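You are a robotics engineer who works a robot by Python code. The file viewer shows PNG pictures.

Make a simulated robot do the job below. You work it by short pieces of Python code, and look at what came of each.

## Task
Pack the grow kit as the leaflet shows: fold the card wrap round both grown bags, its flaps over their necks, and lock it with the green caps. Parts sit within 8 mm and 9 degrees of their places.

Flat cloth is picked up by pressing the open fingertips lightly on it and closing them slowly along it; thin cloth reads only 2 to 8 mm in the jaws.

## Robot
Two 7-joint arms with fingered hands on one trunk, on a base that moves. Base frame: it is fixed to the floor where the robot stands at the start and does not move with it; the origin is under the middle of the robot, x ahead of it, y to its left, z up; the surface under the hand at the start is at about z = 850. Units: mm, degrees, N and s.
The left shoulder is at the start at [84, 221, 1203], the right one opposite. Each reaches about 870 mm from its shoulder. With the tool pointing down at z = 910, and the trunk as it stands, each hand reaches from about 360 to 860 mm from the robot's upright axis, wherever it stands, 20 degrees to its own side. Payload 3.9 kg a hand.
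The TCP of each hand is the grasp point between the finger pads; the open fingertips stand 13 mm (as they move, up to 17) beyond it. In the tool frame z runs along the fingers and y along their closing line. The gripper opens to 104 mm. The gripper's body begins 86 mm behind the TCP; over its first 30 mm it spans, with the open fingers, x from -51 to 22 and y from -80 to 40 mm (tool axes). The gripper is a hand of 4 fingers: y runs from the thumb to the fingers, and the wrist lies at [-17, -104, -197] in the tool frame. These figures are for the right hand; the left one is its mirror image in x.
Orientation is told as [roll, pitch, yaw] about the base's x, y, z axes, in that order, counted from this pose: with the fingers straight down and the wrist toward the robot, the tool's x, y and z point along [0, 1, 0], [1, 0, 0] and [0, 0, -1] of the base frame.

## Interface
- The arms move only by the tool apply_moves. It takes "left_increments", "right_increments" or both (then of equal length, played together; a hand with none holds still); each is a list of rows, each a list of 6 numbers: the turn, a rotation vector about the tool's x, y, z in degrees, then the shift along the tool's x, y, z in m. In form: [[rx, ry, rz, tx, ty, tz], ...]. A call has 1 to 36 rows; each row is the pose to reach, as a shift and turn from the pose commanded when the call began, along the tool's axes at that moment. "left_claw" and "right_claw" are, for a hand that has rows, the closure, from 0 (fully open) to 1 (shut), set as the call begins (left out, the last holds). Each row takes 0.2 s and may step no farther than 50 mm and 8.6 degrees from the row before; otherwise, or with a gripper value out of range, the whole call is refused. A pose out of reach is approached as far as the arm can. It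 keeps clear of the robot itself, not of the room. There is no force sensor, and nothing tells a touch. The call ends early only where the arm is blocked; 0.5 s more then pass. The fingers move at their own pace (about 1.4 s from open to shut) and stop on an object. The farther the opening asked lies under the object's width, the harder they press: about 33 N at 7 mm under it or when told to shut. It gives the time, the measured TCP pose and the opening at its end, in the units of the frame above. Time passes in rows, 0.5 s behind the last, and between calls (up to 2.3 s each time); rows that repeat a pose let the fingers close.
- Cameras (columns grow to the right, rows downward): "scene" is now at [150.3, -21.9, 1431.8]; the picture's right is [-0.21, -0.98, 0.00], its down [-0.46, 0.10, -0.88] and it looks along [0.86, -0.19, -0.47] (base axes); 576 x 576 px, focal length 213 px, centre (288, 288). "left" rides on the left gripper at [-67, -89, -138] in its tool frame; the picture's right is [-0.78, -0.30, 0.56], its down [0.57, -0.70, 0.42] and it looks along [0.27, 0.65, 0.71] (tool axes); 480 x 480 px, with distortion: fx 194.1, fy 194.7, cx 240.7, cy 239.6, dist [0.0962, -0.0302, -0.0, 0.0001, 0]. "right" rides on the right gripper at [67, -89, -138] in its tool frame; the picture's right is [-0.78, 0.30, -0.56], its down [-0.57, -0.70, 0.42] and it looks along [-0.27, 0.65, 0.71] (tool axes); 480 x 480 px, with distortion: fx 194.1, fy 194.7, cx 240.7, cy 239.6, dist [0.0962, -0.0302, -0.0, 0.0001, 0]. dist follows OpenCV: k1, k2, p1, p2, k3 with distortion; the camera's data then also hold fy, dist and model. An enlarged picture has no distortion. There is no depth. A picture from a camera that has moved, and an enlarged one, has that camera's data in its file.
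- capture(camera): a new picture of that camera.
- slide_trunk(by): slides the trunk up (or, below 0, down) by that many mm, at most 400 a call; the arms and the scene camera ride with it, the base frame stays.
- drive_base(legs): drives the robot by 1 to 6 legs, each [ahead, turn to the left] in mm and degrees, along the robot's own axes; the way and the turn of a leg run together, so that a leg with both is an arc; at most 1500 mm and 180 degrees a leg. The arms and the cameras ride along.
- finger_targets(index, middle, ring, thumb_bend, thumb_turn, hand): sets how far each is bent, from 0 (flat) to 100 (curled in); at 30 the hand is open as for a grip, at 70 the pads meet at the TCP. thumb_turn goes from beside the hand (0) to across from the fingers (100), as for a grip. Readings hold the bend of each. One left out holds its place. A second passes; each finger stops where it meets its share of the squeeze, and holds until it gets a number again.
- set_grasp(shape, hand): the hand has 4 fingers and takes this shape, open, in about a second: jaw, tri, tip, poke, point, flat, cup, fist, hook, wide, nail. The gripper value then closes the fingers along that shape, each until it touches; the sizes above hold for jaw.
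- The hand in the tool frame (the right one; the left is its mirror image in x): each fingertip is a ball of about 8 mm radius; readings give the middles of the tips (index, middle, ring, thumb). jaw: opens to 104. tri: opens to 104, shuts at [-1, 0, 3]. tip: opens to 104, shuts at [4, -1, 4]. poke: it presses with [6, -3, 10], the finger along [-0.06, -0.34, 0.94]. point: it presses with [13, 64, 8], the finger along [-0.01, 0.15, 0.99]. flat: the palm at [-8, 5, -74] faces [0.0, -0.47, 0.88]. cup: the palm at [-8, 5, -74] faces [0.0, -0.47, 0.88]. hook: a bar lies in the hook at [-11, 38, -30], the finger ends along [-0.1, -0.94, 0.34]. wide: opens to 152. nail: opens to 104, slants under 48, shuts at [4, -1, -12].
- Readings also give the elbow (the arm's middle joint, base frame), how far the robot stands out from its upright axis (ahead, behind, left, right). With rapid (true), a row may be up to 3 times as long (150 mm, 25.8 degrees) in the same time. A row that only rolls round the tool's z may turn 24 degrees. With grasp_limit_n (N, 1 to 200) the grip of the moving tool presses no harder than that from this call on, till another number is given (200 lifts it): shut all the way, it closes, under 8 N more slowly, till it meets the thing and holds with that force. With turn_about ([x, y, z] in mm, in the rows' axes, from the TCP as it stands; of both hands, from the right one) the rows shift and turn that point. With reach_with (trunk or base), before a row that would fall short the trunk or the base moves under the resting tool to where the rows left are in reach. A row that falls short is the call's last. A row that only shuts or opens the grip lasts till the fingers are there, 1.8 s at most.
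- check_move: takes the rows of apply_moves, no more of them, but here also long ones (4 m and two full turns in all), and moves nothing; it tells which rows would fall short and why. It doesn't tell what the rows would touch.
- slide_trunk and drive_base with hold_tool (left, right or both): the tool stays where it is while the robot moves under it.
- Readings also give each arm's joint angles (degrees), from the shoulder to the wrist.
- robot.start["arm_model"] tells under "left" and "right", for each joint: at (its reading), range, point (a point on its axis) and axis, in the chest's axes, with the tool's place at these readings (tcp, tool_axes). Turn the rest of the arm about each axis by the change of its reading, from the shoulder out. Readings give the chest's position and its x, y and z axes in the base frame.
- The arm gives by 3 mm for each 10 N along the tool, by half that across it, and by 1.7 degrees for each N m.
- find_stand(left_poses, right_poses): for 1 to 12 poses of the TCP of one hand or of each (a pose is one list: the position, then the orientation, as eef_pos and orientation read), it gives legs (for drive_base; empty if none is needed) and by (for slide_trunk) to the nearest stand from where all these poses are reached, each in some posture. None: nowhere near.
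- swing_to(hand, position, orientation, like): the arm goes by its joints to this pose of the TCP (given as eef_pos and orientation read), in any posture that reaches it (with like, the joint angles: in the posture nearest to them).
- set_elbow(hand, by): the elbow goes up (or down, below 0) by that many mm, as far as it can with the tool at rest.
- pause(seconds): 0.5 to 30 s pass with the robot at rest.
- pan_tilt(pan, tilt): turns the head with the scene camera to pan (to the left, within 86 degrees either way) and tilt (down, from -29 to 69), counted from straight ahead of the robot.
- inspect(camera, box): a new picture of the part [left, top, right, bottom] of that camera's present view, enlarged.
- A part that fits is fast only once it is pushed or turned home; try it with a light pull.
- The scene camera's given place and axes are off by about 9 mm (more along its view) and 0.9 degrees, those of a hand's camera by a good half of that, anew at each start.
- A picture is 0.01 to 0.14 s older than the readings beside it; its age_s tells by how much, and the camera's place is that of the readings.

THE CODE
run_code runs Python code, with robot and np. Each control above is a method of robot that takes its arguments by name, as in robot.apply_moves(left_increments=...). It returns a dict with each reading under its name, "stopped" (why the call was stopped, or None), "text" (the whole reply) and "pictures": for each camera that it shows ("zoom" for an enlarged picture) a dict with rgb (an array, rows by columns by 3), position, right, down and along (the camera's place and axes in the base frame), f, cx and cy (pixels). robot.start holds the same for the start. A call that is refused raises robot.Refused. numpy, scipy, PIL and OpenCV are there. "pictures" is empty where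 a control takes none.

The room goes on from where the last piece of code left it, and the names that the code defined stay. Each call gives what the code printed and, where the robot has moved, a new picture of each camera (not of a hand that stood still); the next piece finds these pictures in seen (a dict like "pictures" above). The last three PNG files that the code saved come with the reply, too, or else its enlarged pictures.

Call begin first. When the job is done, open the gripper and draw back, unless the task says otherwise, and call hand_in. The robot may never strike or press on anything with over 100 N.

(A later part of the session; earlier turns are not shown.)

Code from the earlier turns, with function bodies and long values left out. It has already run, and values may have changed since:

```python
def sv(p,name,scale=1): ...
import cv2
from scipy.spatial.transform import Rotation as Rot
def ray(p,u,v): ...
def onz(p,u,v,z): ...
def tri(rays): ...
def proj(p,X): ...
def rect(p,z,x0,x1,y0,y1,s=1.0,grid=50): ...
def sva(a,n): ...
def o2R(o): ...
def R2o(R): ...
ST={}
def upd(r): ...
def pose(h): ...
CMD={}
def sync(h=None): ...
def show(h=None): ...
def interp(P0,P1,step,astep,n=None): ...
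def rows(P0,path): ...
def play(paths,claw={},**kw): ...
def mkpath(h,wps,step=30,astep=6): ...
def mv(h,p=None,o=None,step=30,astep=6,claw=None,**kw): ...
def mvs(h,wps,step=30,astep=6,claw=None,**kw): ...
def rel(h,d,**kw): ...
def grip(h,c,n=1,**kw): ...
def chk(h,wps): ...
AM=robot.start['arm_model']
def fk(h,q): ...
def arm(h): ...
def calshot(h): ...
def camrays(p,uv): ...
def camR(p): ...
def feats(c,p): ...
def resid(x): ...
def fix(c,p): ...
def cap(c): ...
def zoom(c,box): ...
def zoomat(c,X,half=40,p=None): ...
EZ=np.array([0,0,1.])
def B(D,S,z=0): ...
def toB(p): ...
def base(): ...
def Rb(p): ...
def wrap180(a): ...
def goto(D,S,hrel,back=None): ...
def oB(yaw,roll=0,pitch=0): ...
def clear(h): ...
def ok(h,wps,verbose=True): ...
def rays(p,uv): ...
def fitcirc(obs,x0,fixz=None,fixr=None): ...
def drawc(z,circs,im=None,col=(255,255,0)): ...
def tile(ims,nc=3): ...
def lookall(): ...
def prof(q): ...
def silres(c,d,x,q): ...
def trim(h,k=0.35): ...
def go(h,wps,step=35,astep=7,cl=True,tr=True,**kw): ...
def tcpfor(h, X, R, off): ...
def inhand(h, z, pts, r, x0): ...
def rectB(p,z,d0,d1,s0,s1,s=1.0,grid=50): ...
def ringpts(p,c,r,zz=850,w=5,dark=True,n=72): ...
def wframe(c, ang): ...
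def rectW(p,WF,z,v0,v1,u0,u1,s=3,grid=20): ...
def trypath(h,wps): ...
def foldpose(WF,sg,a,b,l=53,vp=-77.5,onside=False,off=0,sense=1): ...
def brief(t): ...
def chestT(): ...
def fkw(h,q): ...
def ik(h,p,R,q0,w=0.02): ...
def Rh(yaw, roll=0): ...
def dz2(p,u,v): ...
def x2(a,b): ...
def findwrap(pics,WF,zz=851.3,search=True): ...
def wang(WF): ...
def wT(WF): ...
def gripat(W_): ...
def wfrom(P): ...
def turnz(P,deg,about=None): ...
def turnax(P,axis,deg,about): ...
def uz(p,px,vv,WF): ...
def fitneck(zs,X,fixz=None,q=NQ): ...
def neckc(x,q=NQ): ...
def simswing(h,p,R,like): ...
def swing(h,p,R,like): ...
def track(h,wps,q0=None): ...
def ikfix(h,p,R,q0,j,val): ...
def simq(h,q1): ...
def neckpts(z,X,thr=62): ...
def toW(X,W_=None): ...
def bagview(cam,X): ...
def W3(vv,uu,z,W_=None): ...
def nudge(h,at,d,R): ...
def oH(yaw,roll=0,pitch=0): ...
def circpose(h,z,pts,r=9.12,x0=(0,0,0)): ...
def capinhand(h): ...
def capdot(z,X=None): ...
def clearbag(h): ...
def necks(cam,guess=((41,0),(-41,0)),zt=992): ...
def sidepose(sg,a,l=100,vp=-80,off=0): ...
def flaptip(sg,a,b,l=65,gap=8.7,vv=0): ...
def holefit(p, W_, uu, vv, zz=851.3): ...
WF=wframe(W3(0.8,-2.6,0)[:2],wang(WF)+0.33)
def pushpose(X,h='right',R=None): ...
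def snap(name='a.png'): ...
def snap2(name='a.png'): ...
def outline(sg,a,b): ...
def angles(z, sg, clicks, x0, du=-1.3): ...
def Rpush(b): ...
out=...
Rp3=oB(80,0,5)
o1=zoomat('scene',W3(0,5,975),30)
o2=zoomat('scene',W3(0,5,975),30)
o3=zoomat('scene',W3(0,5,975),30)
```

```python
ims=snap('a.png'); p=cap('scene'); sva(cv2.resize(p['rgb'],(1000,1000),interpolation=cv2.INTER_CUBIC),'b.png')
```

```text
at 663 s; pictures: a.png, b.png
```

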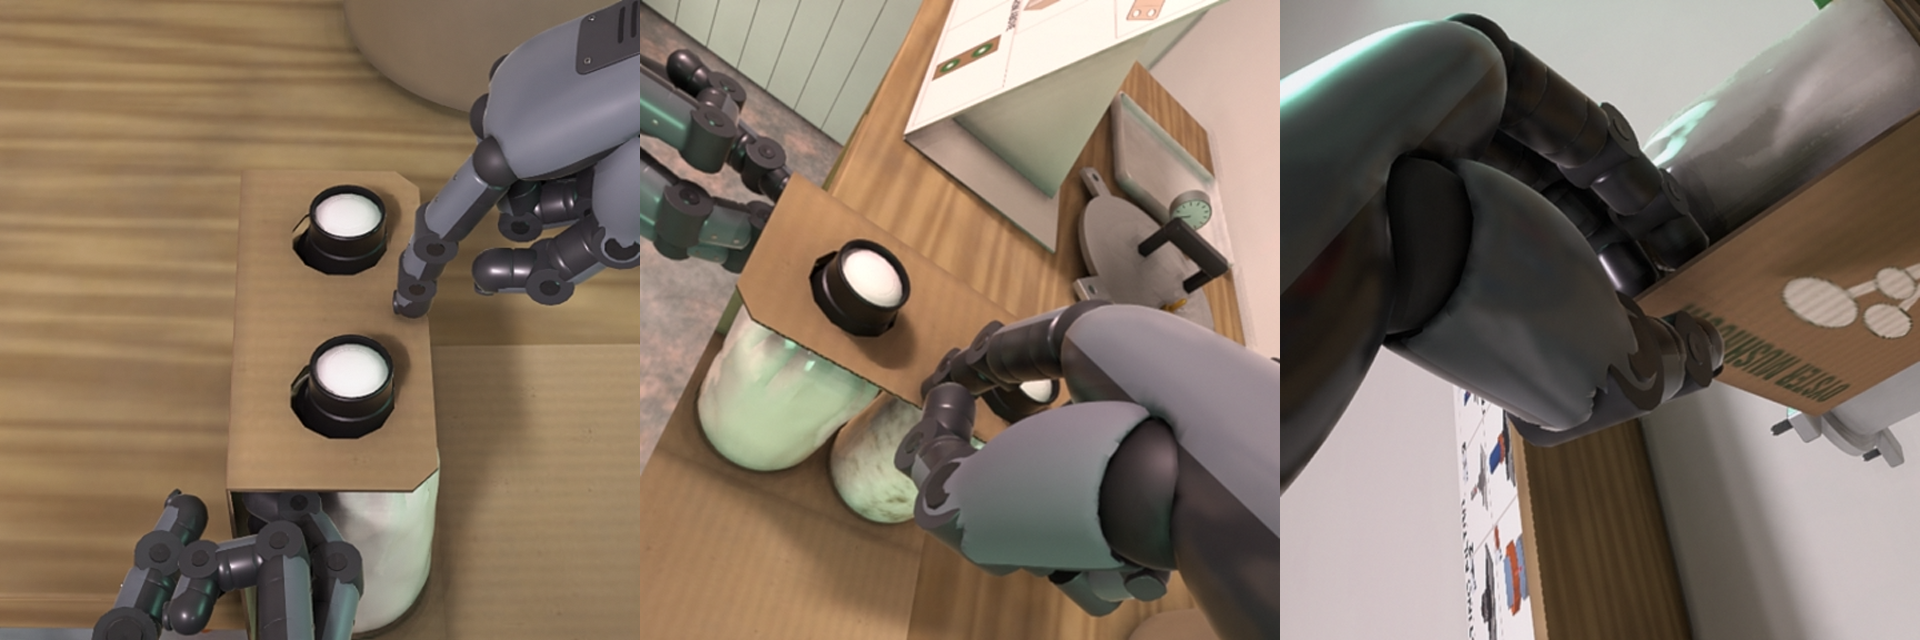

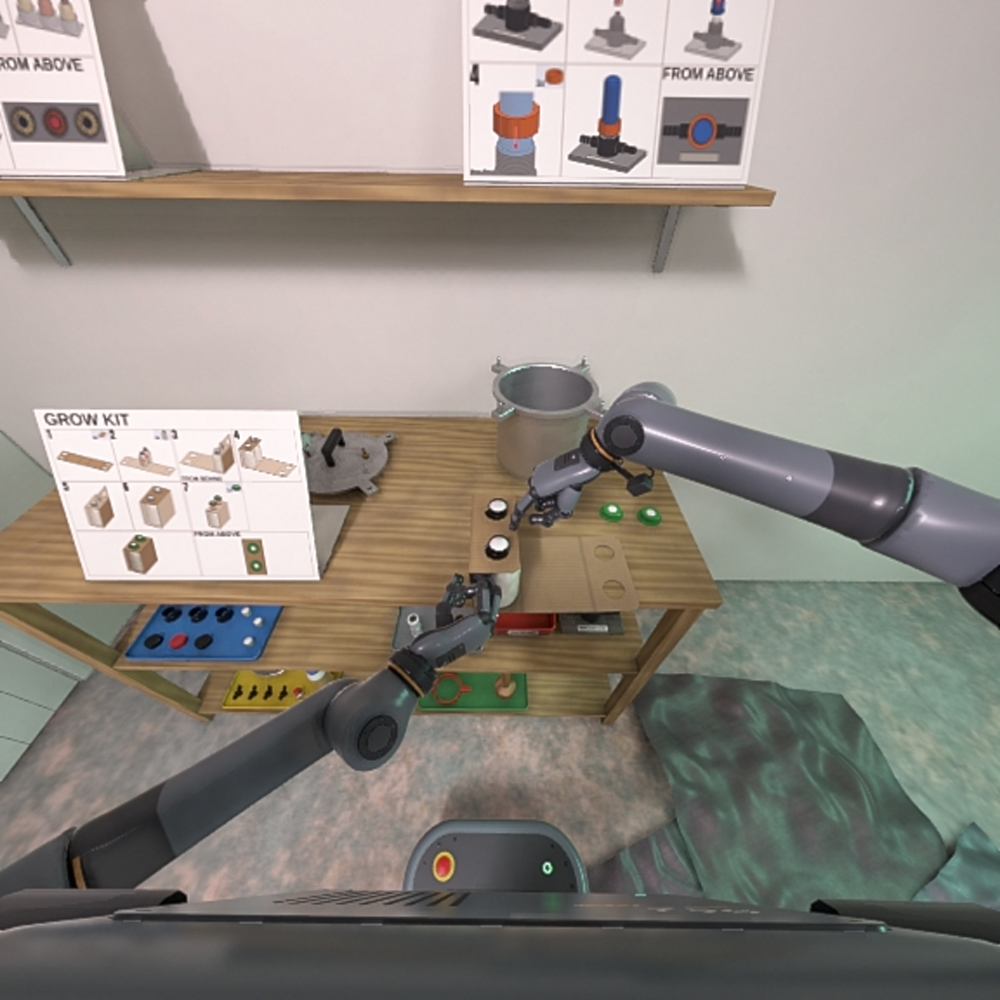

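```python
rel('right',(0,0,8),step=1.0); show('right'); ims=snap2('a.png')
```

```text
right pos [ 612.7 -617.2  992.4] ori [ 0.1  4.8 88.9] gap 96.0 err [ 1.2 -1.4 -1.3] elb [ 415.5 -984.6 1211.4] q [ 59.1  60.2 -58.3 109.5  93.9 -61.3 -24.9]
at 665 s; pictures: scene, right, a.png
```

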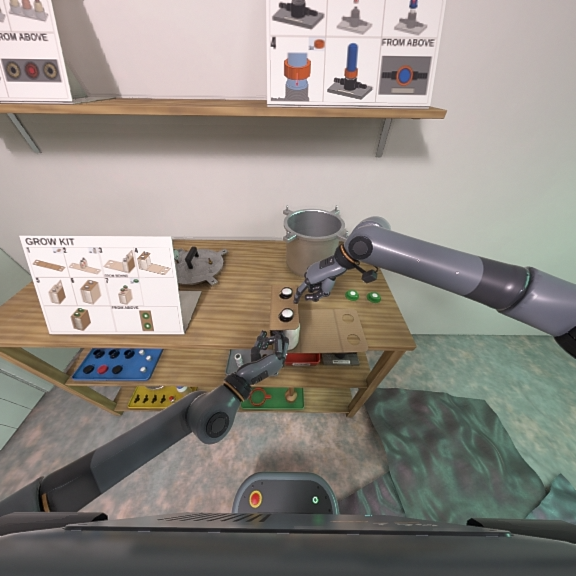

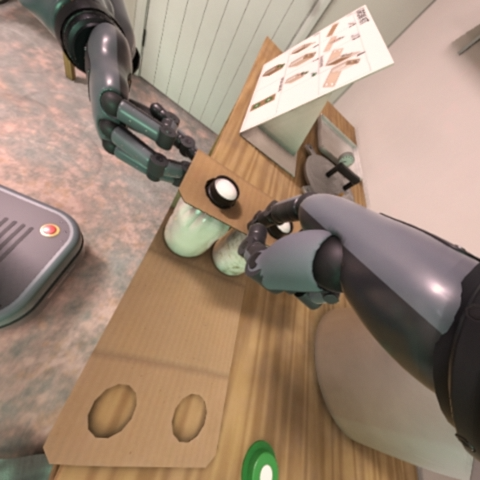

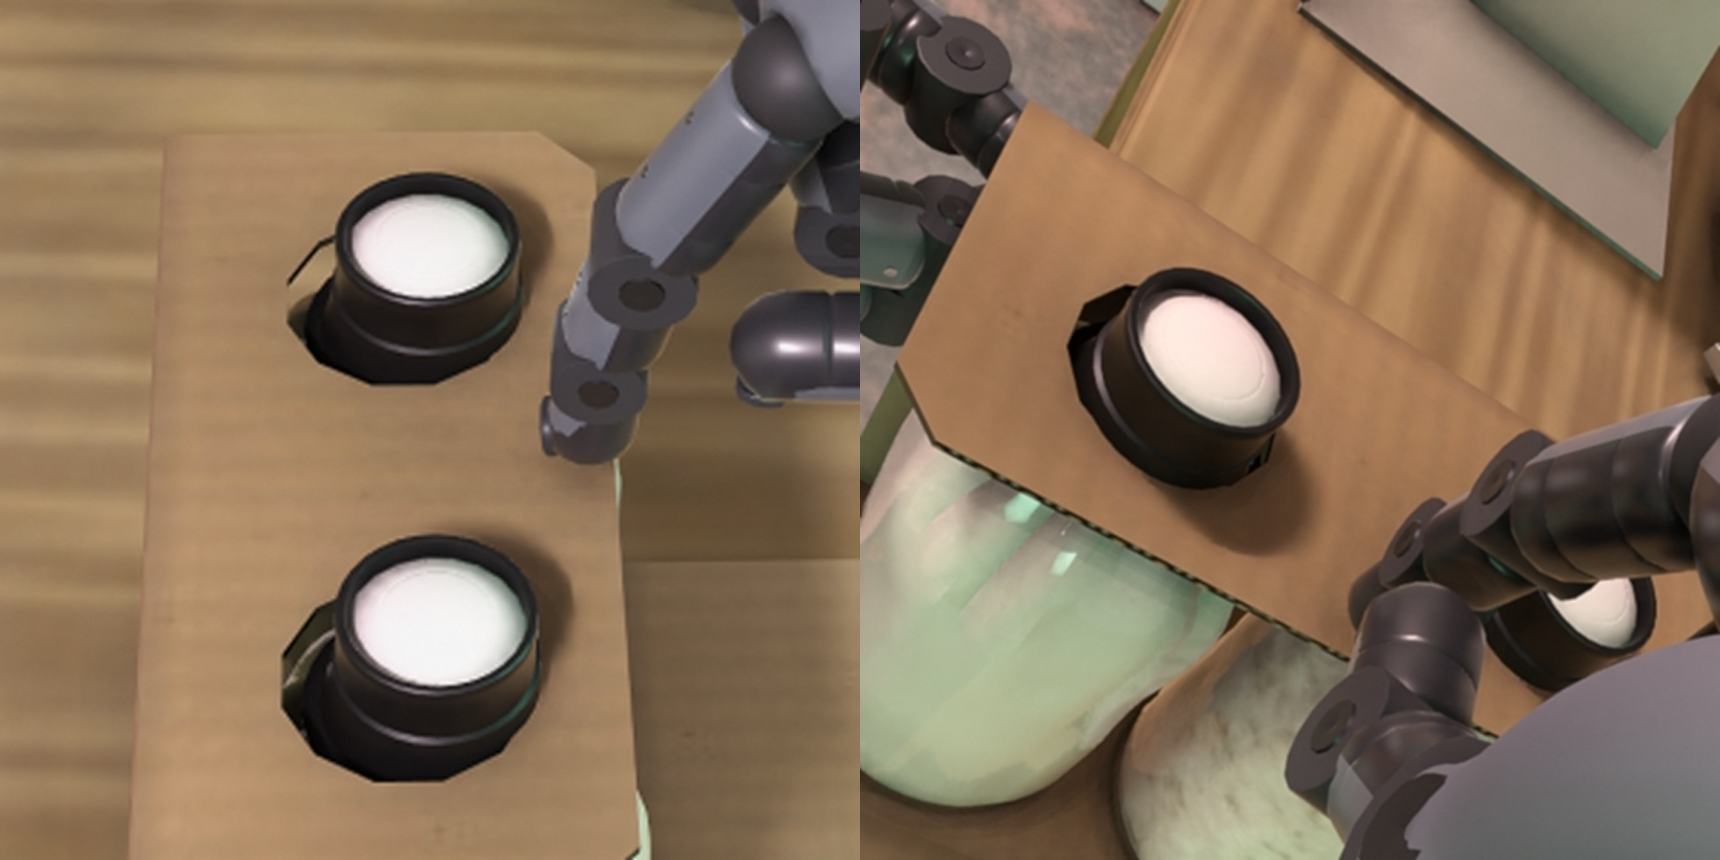

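```python
rel('right',(0,0,22),step=2.5); show('right'); robot.pause(seconds=2); ims=snap2('a.png')
```

```text
right pos [ 613.2 -616.1 1015.4] ori [ 0.1  5.3 88.9] gap 96.0 err [ 1.7 -0.3 -0.3] elb [ 413.4 -986.6 1224.6] q [ 61.6  61.3 -58.1 110.3  95.8 -62.7 -23.8]
at 669 s; pictures: scene, right, a.png
```

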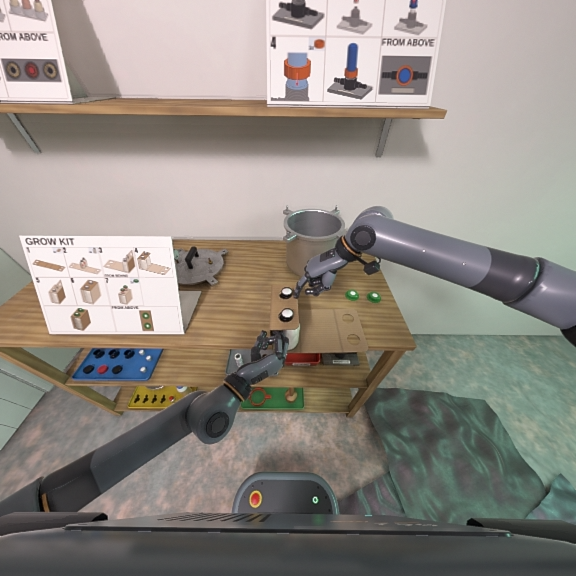

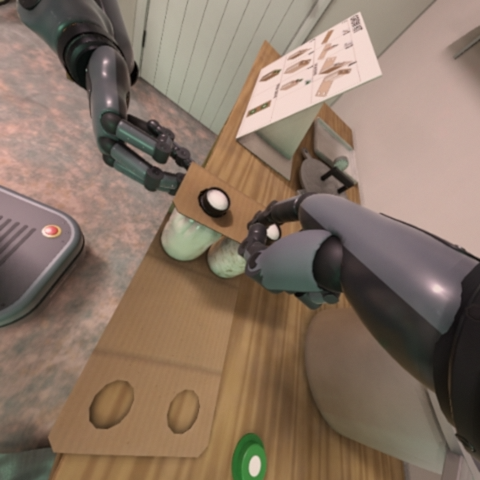

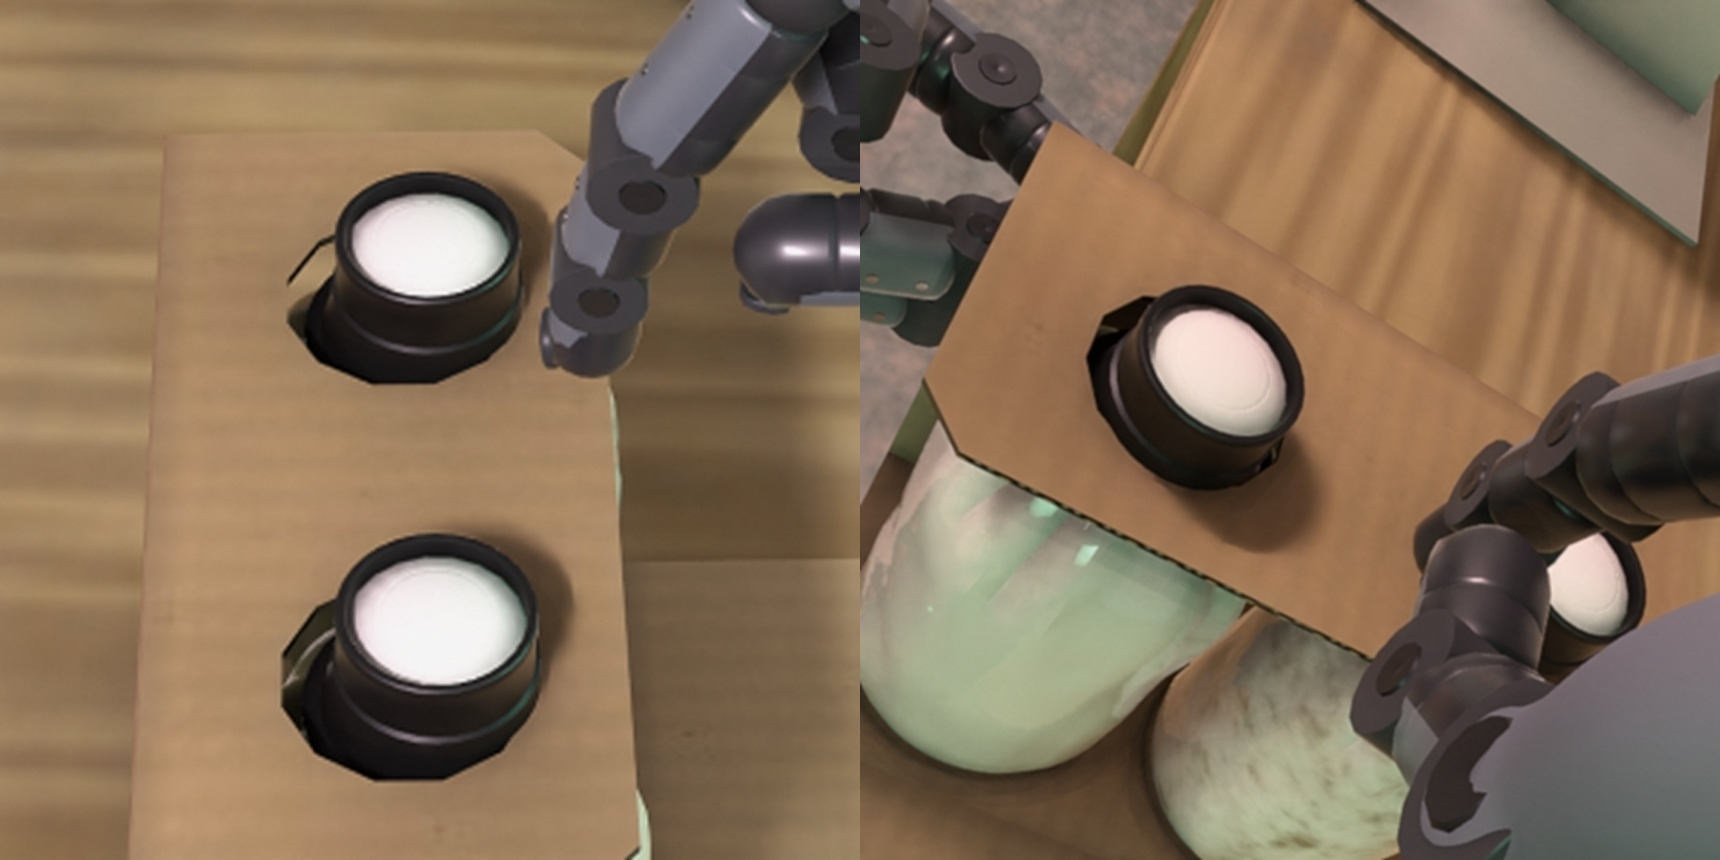

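```python
P,R=CMD['left']; print(toW(P),P[2], ST['left_fingertips'])
rel('left',-WF[2]*20,step=3); rel('left',-WF[2]*40,step=10); show('left')
rel('right',(0,0,40),step=10)
ims=snap('a.png')
```

```text
[-80.5  46.6] 948.5656944059483 [[-7.4, 15.4, 4.8], [10.5, 15.4, 3.9], [29.6, -6.7, -53.4], [0.2, -15.5, 3.1]]
left pos [ 447.8 -503.4  950.5] ori [ 89.9  -2.9 -80.6] gap 13.9 err [-0.9  1.7  1.9] elb [  26.8 -179.9 1046.4] q [ -14.2   50.5  -47.3  120.7 -117.2  -25.1   52.9]
at 673 s; pictures: scene, right, left, a.png
```

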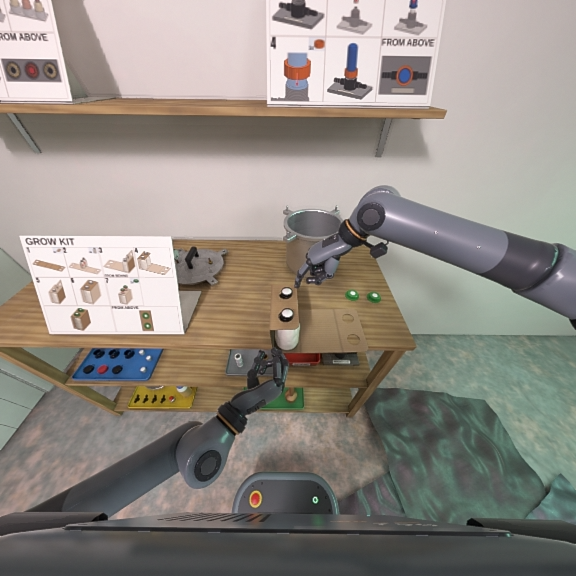

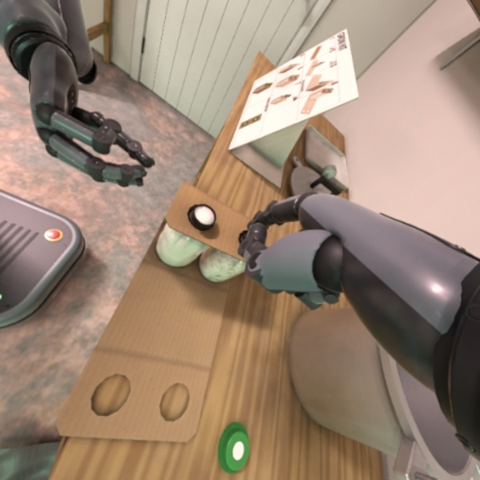

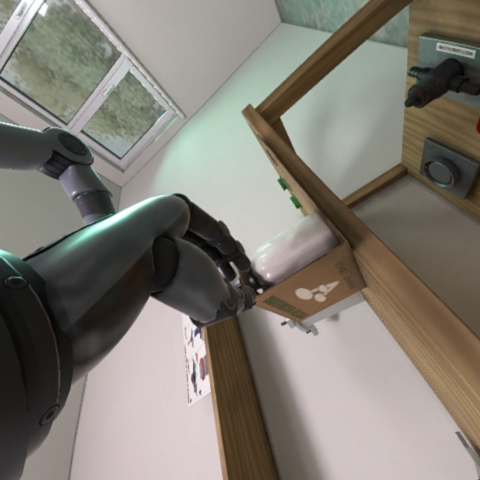

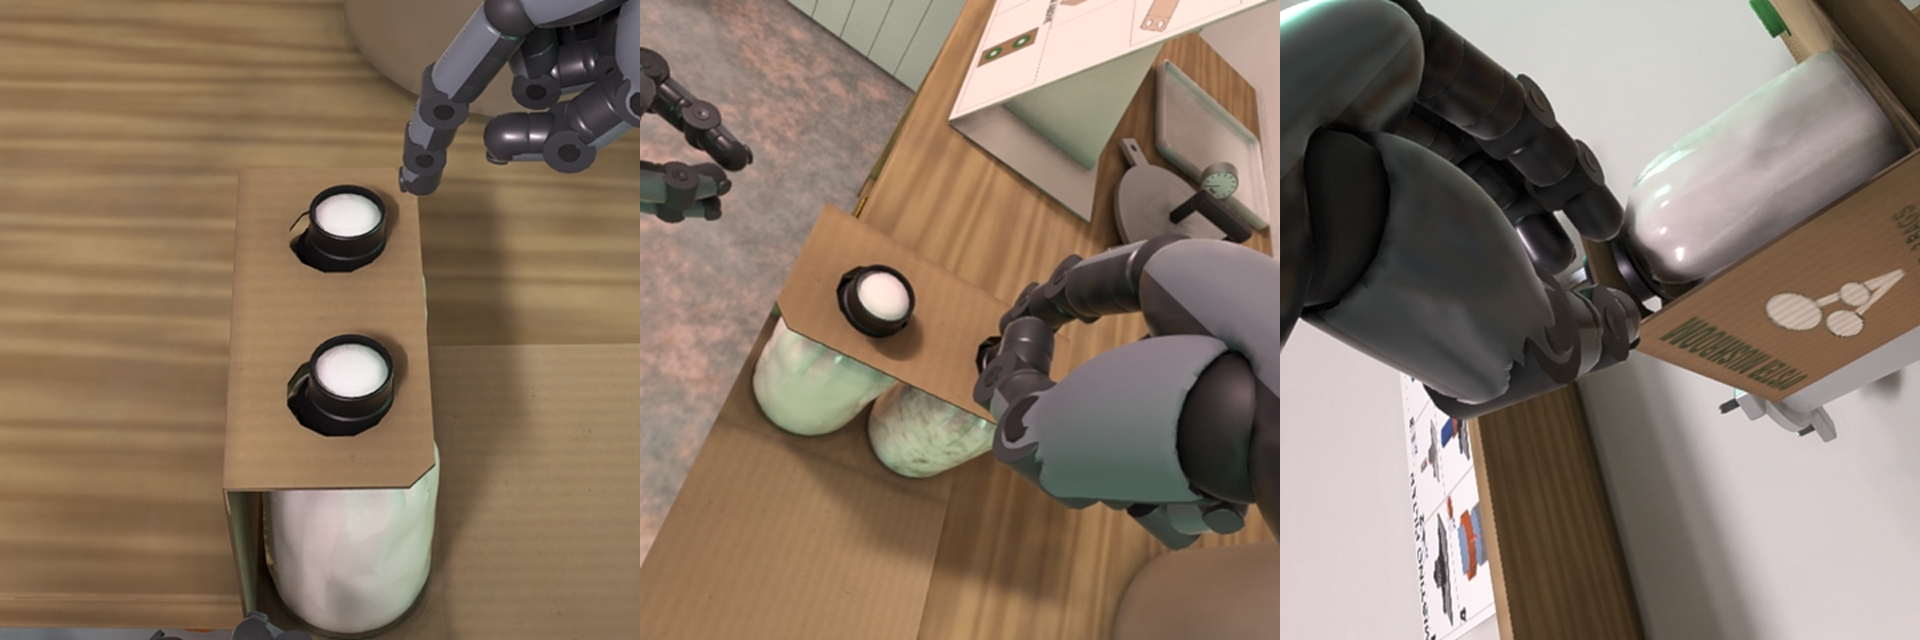

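```python
zz=necks('scene')
for vv in (41,-41):
    z=zoomat('scene',W3(vv,-211,851),20); print('scene',holefit(z,WF,-211,vv))
    z=zoomat('right',W3(vv,-211,851),45); print('right',holefit(z,WF,-211,vv))
```

```text
scene [(array([38.4, -0.4]), 0.99), (array([-42.4,  -0.9]), 1.91)]
scene (array([  42.6, -210.4]), np.float64(20.2), 0.38)
right (array([  44. , -208.8]), np.float64(20.2), 0.3)
scene (array([ -39.7, -211.2]), np.float64(20.2), 0.37)
right (array([ -38.7, -209.6]), np.float64(20.2), 0.3)
at 673 s; pictures: 1107_zoom.png, 1109_zoom.png, 1111_zoom.png
```

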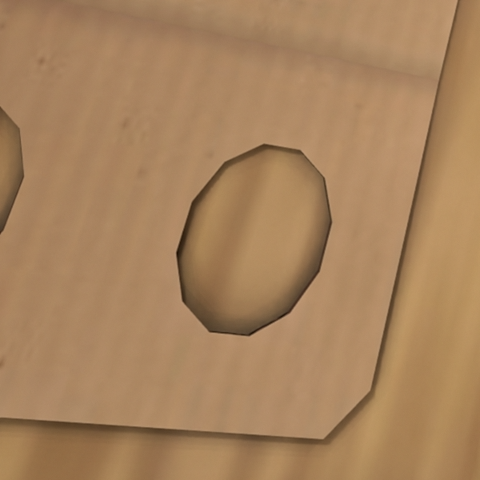

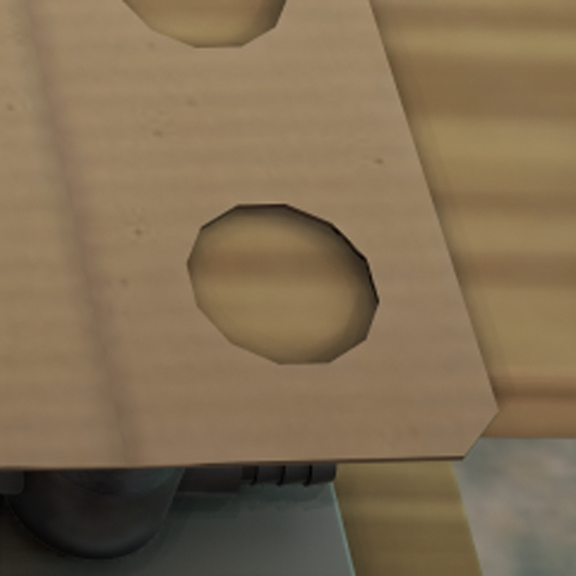

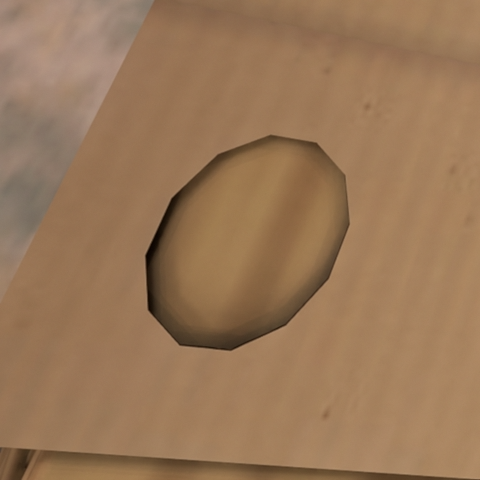

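```python
c,u,v=WF; Rz=Rot.from_euler('z',0.3,degrees=True).as_matrix(); WF=(c,Rz@u,Rz@v); print(wang(WF) if True else '')
print(toB(WF[0]))
show()
Pl,Rl=CMD['left']
wl=[(Pl+WF[1]*60+EZ*40,Rl),(B(-70,-480,1050),oB(-45,0,-45)),(B(-20,-470,1090),oB(-80))]
print(trypath('left',wl))
pre=sidepose(-1,0,vp=-125,l=99)
wr=[(B(20,-740,1070),oB(60)),(B(0,-790,1030),oB(20,0,-15)),(B(-10,-790,970),oB(0,0,-45)),(pre[0]+EZ*40,pre[1]),pre]
print(trypath('right',wr))
```

```text
9.604831340139604
[  55.  -612.3    0. ]
left pos [ 447.9 -503.5  950.4] ori [ 89.9  -2.9 -80.6] gap 13.9 err [-0.8  1.6  1.8] elb [  26.8 -179.9 1046.4] q [ -14.2   50.5  -47.3  120.7 -117.3  -25.1   52.9]
right pos [ 612.4 -617.2 1056.4] ori [ 0.   5.4 88.9] gap 96.0 err [ 0.9 -1.4  0.7] elb [ 417.4 -985.4 1235.6] q [ 64.4  62.4 -55.  110.7  99.1 -66.5 -22.5]
left hand would fall short: row 2, 3 (row 2: joint 7 at its end (1 is at the shoulder); short by 4.0 mm and 5.0 degrees; another posture of the arm reaches the last pose; with reach_with the
every row is in reach
at 673 s; pictures: scene
```

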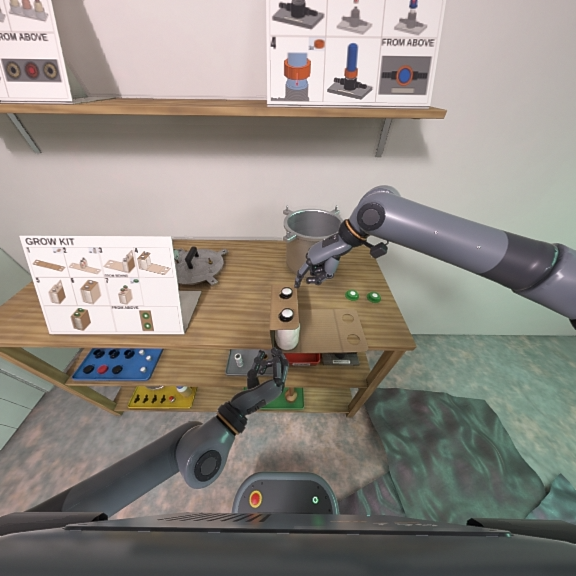

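```python
print(AM['left']['range'])
wl=[(Pl+WF[1]*70+EZ*30,Rl),(B(-70,-470,1030),oB(-85,45,0)),(B(-20,-470,1080),oB(-80))]
print(trypath('left',wl))
for X,R in [pushpose(flaptip(-1,90,91,l=66),'left',oB(-80,0,5))]:
    print(toB(X)); q,e=ik('left',X,R,[-58.6,59.9,58.9,109.1,-93.3,-60.6,25.3]); print(q,e)
    q,e=ik('left',X,R,ST['left_joint angles']); print(q,e)
```

```text
[[-66.0, 170.0], [-23.0, 147.0], [-147.0, 147.0], [2.0, 144.0], [-164.0, 164.0], [-115.0, 115.0], [-172.0, 172.0]]
every row is in reach
[  57.5 -523.6  989. ]
[-66.  147.   43.5 104.6 -10.6  23.   92.2] 47.740967778474946
[ 50.   54.2 -47.3  88.4 -86.1  69.  134.5] 0.026371757352017272
at 673 s; pictures: scene
```

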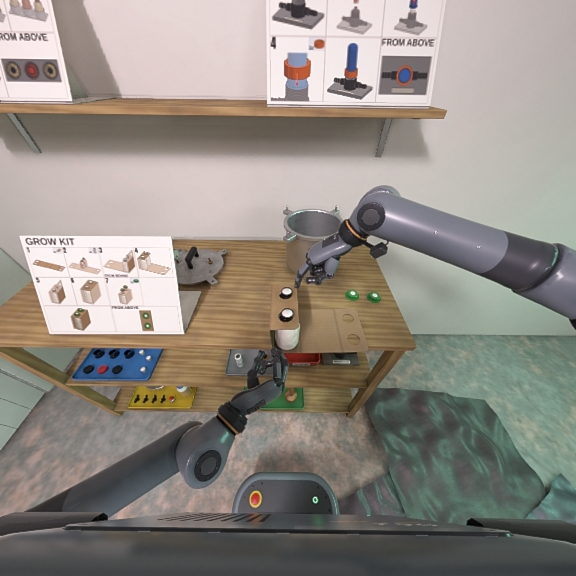

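```python
go('left',wl,step=30,astep=7); r=upd(robot.set_grasp(shape='point',hand='left')); show('left'); print(ST['left_fingertips'])
```

```text
left TCP(B) [ -85.1 -497.5  978.3] elbow [-448.8 -126.2 1129.9] clear leaflet/shelf {'upper': (498, 719), 'fore': (311, 694), 'hand': (276, 606), 'cam': (268, 720)}
left TCP(B) [ -69.8 -469.6 1029.2] elbow [-471.  -228.  1015.4] clear leaflet/shelf {'upper': (472, 719), 'fore': (329, 543), 'hand': (271, 505), 'cam': (326, 624)}
left TCP(B) [ -20.5 -468.7 1079.5] elbow [-252.2 -215.7 1072.2] clear leaflet/shelf {'upper': (299, 618), 'fore': (219, 336), 'hand': (209, 338), 'cam': (291, 458)}
left pos [ 498.9 -397.6 1079.3] ori [  0.    0.  -71.3] gap 0.0 err [-0.1  1.1 -0.5] elb [ 231.1 -185.2 1069.9] q [ 26.4  40.6  -3.2 107.6 -99.7  99.8 137.8]
[[-13.5, 64.1, 0.5], [11.2, -8.2, -50.3], [29.9, -10.4, -56.9], [-19.5, 32.9, -26.8]]
at 681 s; pictures: scene, left
```

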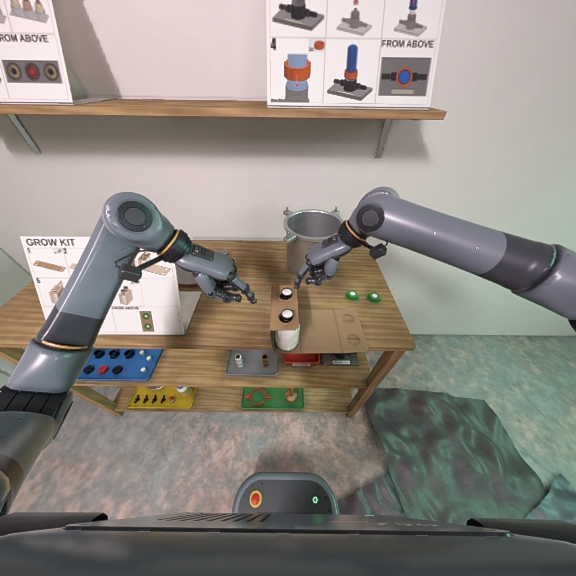

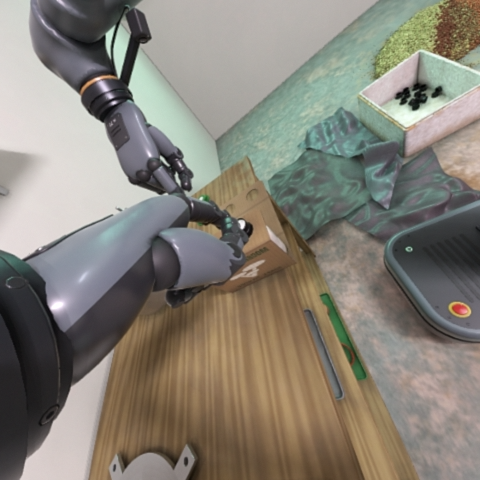

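```python
r=upd(robot.set_elbow(hand='left',by=120)); show('left'); clear('left')
go('right',wr[:2],step=30); r=upd(robot.set_grasp(shape='tri',hand='right')); grip('right',0.75,grasp_limit_n=10)
go('right',wr[2:4],step=30); show('right'); print(ST['right_fingertips'])
```

```text
left pos [ 499.  -397.8 1079.4] ori [  0.    0.1 -71.3] gap 96.0 err [ 0.   0.9 -0.4] elb [ 207.3 -110.6 1187.8] q [ 35.3  69.4 -26.7 108.3 -76.4  74.2 137. ]
left TCP(B) [ -20.  -468.7 1079.4] elbow [-263.9 -139.4 1187.9] clear leaflet/shelf {'upper': (365, 586), 'fore': (219, 336), 'hand': (209, 338), 'cam': (290, 458)}
right TCP(B) [  19.8 -740.9 1070.7] elbow [ -262.7 -1091.   1264.8] clear leaflet/shelf {'upper': (730, 567), 'fore': (552, 334), 'hand': (433, 333), 'cam': (542, 443)}
right TCP(B) [   1.7 -791.  1029.5] elbow [ -398.2 -1021.6  1030.9] clear leaflet/shelf {'upper': (741, 718), 'fore': (598, 471), 'hand': (497, 403), 'cam': (536, 520)}
right hand would fall short: row 2 (row 2: the arm would meet the robot's body; short by 100.0 mm and 44.0 degrees; another posture of the arm reaches the last pose; with reach_with the robot looks for a place from which the rows are in reach)
Traceback (most recent call last):
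  File "code125", line 3, in <module>
    go('right',wr[2:4],step=30); show('right'); print(ST['right_fingertips'])
    ~~^^^^^^^^^^^^^^^^^^^^^^^^^
  File "code26", line 6, in go
    assert ok(h,wps)
           ~~^^^^^^^
AssertionError
at 688 s; pictures: scene, right, left
```

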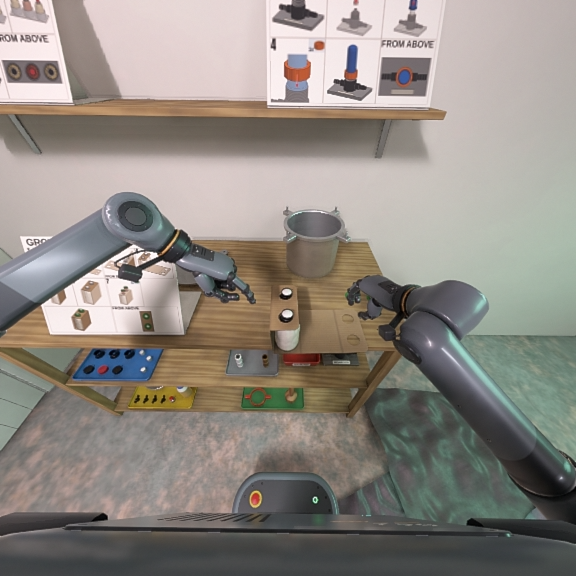

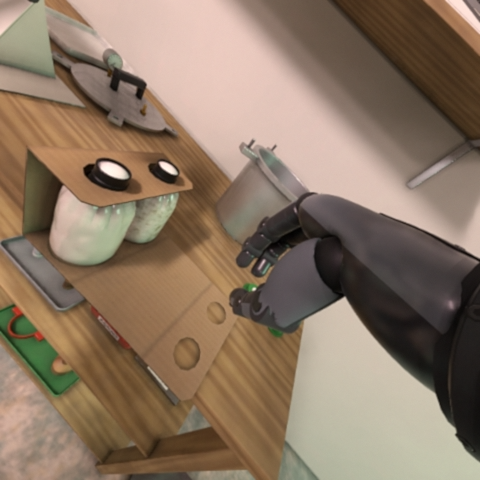

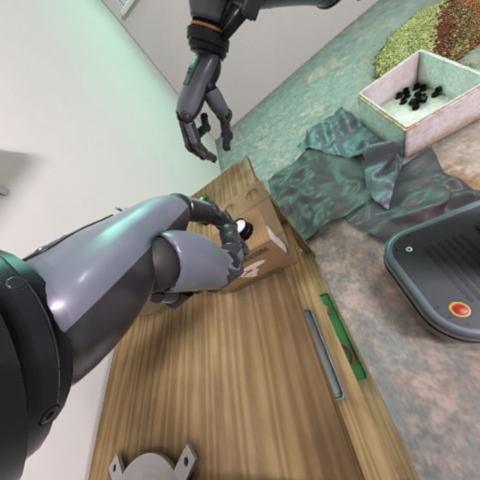

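```python
show('right'); print(ST['chest_position'] if 'chest_position' in ST else [k for k in ST])
q0=np.array(ST['right_joint angles'])
for nm,(X,R) in {'w2':wr[2],'pre40':wr[3],'pre':pre,'p0':sidepose(-1,0,l=99),'p45':sidepose(-1,45,l=99),'p90':sidepose(-1,90,l=99)}.items():
    q0,e=ik('right',X,R,q0); pts,t,_=fkw('right',q0); print(nm,q0,round(e,2),'elbow',toB(pts[3]),'wrist',toB(pts[5]),'sh',toB(pts[1]))
```

```text
right pos [ 568.1 -712.7 1029.7] ori [ -0.2 -15.2  28.8] gap 27.2 err [ 0.1 -0.1 -0.1] elb [  212.5 -1001.1  1030.1] q [ -2.2  41.9 -15.6 143.8  23.5 -70.9  24.8]
['stopped', 't', 'left_eef_pos', 'left_orientation', 'left_finger_gap', 'left_shape', 'left_bend', 'left_fingertips', 'left_joint angles', 'left_elbow', 'right_eef_pos', 'right_orientation', 'right_finger_gap', 'right_shape', 'right_bend', 'right_fingertips', 'right_joint angles', 'right_elbow', 'trunk travel left (down, up)', 'robot x, y, heading', 'stands out', 'chest position', 'chest axes', 'head pan, tilt', "right joints allow a turn about the tool's z of", "left joints allow a turn about the tool's z of", 'left hand out of reach, approached as far as the arm can']
w2 [-39.   -8.5 -24.8 132.1 -22.9 -16.5   5.1] 0.04 elbow [-564.5 -763.5 1007.6] wrist [-222.7 -806.9 1035.2] sh [-425.5 -831.6 1253.7]
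pre40 [-33.5  -8.  -18.8  87.5  -7.8  68.5  -8.9] 0.03 elbow [-542.2 -773.2  993.6] wrist [-264.  -774.7  786.4] sh [-423.9 -832.  1252.6]
pre [-28.1  -7.4 -17.3  76.6  -5.2  74.7 -10.2] 0.0 elbow [-518.5 -780.4  982.3] wrist [-264.  -774.7  746.3] sh [-422.2 -832.3 1251.7]
p0 [-20.6  -8.  -15.3  72.4  -3.4  72.2 -10.8] 0.0 elbow [-483.4 -782.2  971.4] wrist [-219.  -774.   746.3] sh [-419.8 -832.6 1250.6]
p45 [-31.   -0.7 -18.1  97.4 -31.4  50.3 -26.9] 0.01 elbow [-538.8 -811.3  986.2] wrist [-218.3 -813.8  858.8] sh [-423.2 -832.1 1252.2]
p90 [-29.6  12.9 -30.3 113.6 -63.1  16.2 -30.1] 0.02 elbow [-542.7 -873.7  990.4] wrist [-219.2 -762.5  966.5] sh [-422.7 -832.2 1251.9]
at 688 s; pictures: none, as the robot has not moved
```

```python
print(ST['chest position'],ST['trunk travel left (down, up)'])
for j2 in (10,20,30):
    q0=np.array([-33,j2,-18,87,-8,68,-9.])
    for nm,(X,R) in {'pre40':wr[3],'pre':pre,'p0':sidepose(-1,0,l=99)}.items():
        q,e=ikfix('right',X,R,q0,1,j2); pts,t,_=fkw('right',q); print(j2,nm,q,round(e,2),'elbow',toB(pts[3]))
for w in ([(B(20,-830,960),oB(10,0,-45)),(pre[0]+EZ*40,pre[1]),pre],
          [(B(20,-800,950),oB(20,0,-30)),(B(-30,-790,920),oB(10,0,-60)),(pre[0]+EZ*40,pre[1]),pre],
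          [(B(40,-850,950),oB(20,0,-30)),(B(0,-850,920),Rh(0)),(pre[0]+EZ*40,pre[1]),pre]):
    print(trypath('right',w))
```

```text
[65.3, -606.6, 1249.3] [-703.0, 237.0]
10 pre40 [-28.7  10.  -33.3  92.7  16.8  68.3 -25.8] 0.01 elbow [-537.7 -858.5  986.2]
10 pre [-23.5  10.  -34.9  82.   19.8  75.1 -25.9] 0.01 elbow [-512.3 -861.   976.5]
10 p0 [-16.3  10.  -35.   78.4  24.4  73.1 -27.1] 0.01 elbow [-475.1 -864.3  966.8]
20 pre40 [-23.8  20.  -41.7  95.5  30.4  71.5 -35.2] 0.01 elbow [-518.3 -907.2  987.5]
20 pre [-18.1  20.  -45.7  85.1  34.3  78.8 -35. ] 0.01 elbow [-489.7 -908.6  978.8]
20 p0 [-10.7  20.  -46.7  81.5  39.8  77.5 -36. ] 0.02 elbow [-450.7 -910.8  971.7]
30 pre40 [-16.4  30.  -52.   98.1  43.8  77.6 -44.2] 0.02 elbow [-482.8 -954.5  994.1]
30 pre [ -8.8  30.  -59.6  87.9  49.6  86.3 -44.1] 0.03 elbow [-446.2 -954.7  987.3]
30 p0 [ -0.7  30.  -62.2  84.4  56.6  86.3 -44.6] 0.03 elbow [-403.3 -954.9  985.6]
every row is in reach
every row is in reach
every row is in reach
at 688 s; pictures: scene
```

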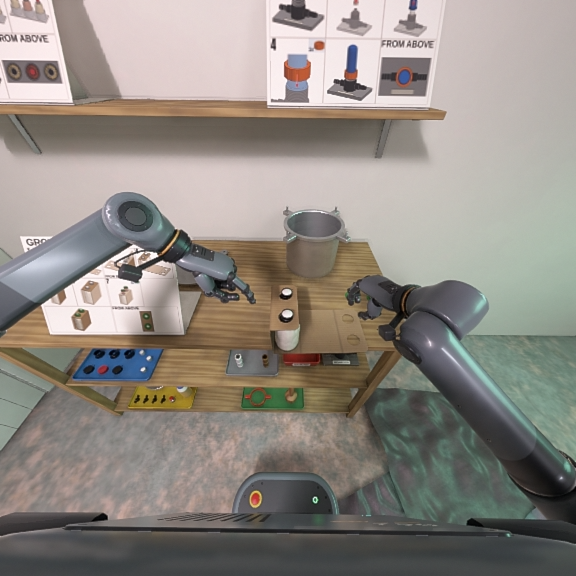

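```python
go('right',[(B(20,-830,960),oB(10,0,-45)),(pre[0]+EZ*40,pre[1]),pre],step=25); show('right'); print(ST['right_fingertips'])
p=cap('scene'); z=zoomat('scene',W3(-90,-140,851),30,p); z2=zoomat('right',W3(-83,-140,851),110); sva(tile([cv2.resize(i['rgb'],(800,800),interpolation=cv2.INTER_CUBIC) for i in (z,z2)],2),'a.png')
```

```text
right TCP(B) [  19.2 -829.2  960.6] elbow [-531.8 -909.6  993.8] clear leaflet/shelf {'upper': (745, 726), 'fore': (603, 594), 'hand': (531, 480), 'cam': (528, 607)}
right TCP(B) [ -67.1 -756.5  890.3] elbow [-544.8 -811.8  990.1] clear leaflet/shelf {'upper': (729, 728), 'fore': (521, 802), 'hand': (467, 655), 'cam': (446, 777)}
right TCP(B) [ -67.3 -754.2  851.5] elbow [-517.3 -839.5  978.6] clear leaflet/shelf {'upper': (727, 726), 'fore': (526, 829), 'hand': (463, 682), 'cam': (450, 806)}
right pos [ 495.4 -687.2  851.5] ori [-19.4 -89.9  29. ] gap 27.0 err [0.2 0.4 0.5] elb [  64.7 -838.   977.5] q [-25.1   5.2 -30.4  80.4  13.2  74.3 -21.7]
[[9.0, 20.8, 4.2], [-10.8, 19.5, 4.6], [-29.8, -6.7, -54.0], [-0.4, -22.1, 3.5]]
at 693 s; pictures: scene, right, a.png
```

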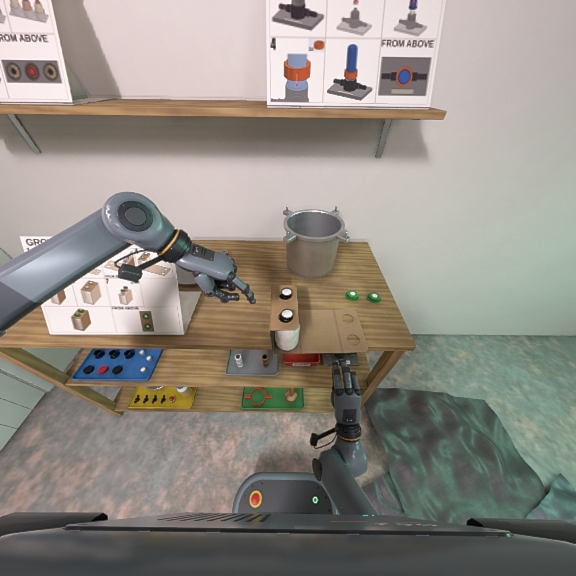

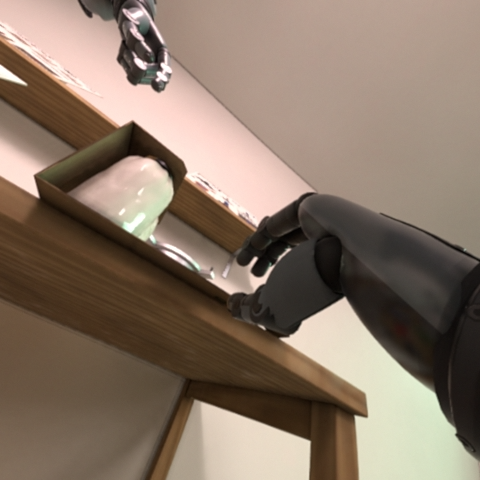

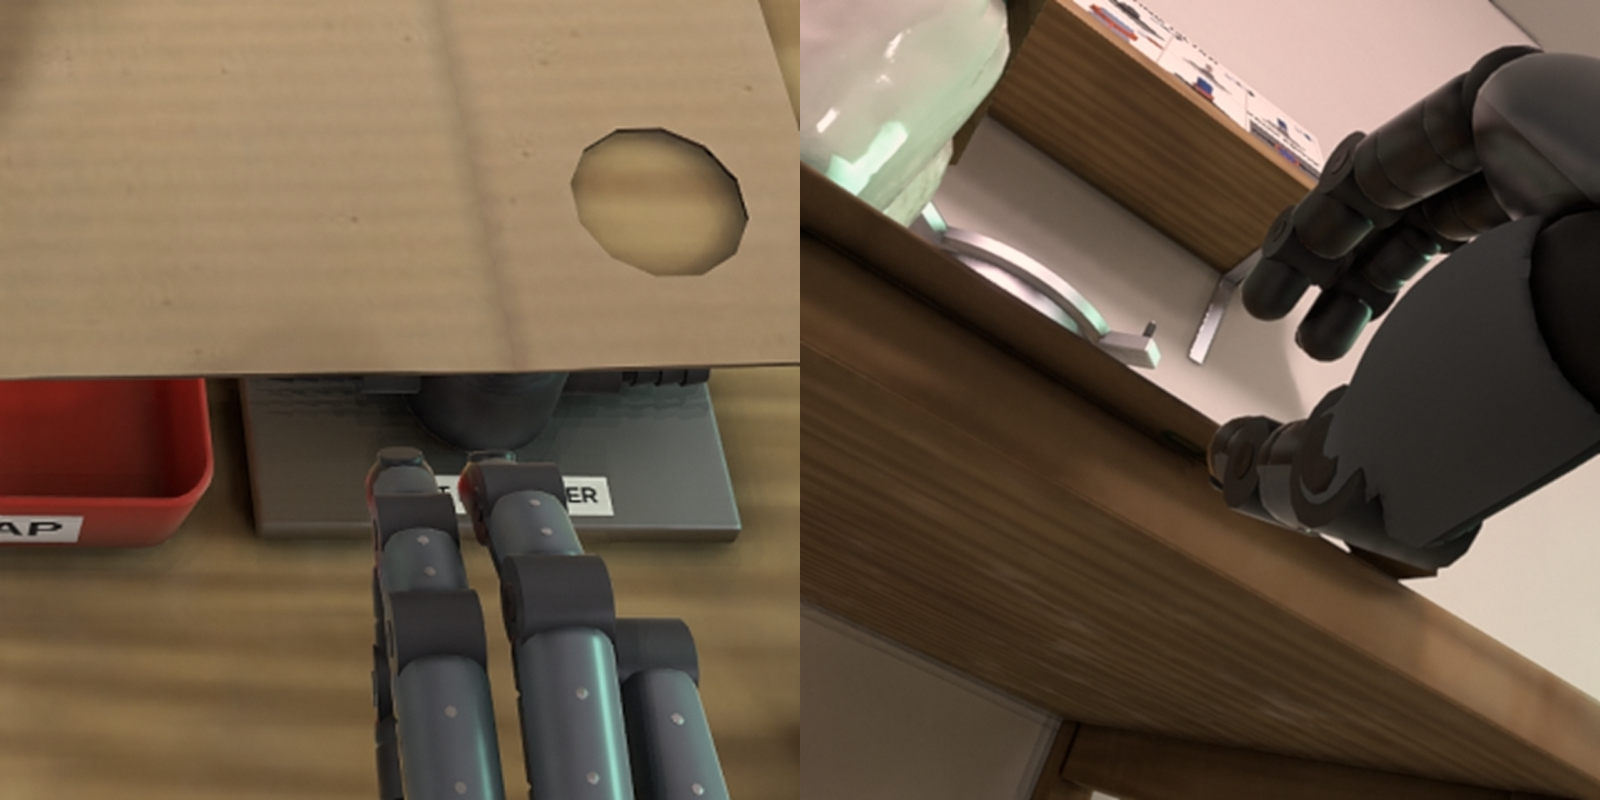

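```python
print([toW(onz(z,*(np.array(q)*z['rgb'].shape[0]/800),851.3)) if False else None for q in []])
import inspect as _i; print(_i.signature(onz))
s=z['rgb'].shape[0]/800
for q in [(10,378),(400,374),(790,366),(517,360),(447,20)]:
    try: X=onz(z,np.array(q)*s,851.3)
    except Exception: X=onz(z,q[0]*s,q[1]*s,851.3)
    print(q,toW(X),toB(X))
go('right',[sidepose(-1,0,vp=-100,l=98),sidepose(-1,0,vp=-80,l=98)],step=6,cl=False); show('right')
z=zoomat('scene',W3(-85,-140,851),22); z2=zoomat('right',W3(-83,-140,851),70); sva(tile([cv2.resize(i['rgb'],(800,800),interpolation=cv2.INTER_CUBIC) for i in (z,z2)],2),'a.png')
```

```text
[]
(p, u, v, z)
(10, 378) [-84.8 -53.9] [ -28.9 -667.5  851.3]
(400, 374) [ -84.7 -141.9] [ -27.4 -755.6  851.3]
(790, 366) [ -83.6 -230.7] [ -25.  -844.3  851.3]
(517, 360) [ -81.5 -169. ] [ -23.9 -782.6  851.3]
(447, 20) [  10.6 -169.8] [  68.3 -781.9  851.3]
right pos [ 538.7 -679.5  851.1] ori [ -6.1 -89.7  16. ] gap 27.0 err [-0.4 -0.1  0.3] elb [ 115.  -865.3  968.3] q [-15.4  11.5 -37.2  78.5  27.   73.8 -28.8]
at 696 s; pictures: scene, right, a.png
```

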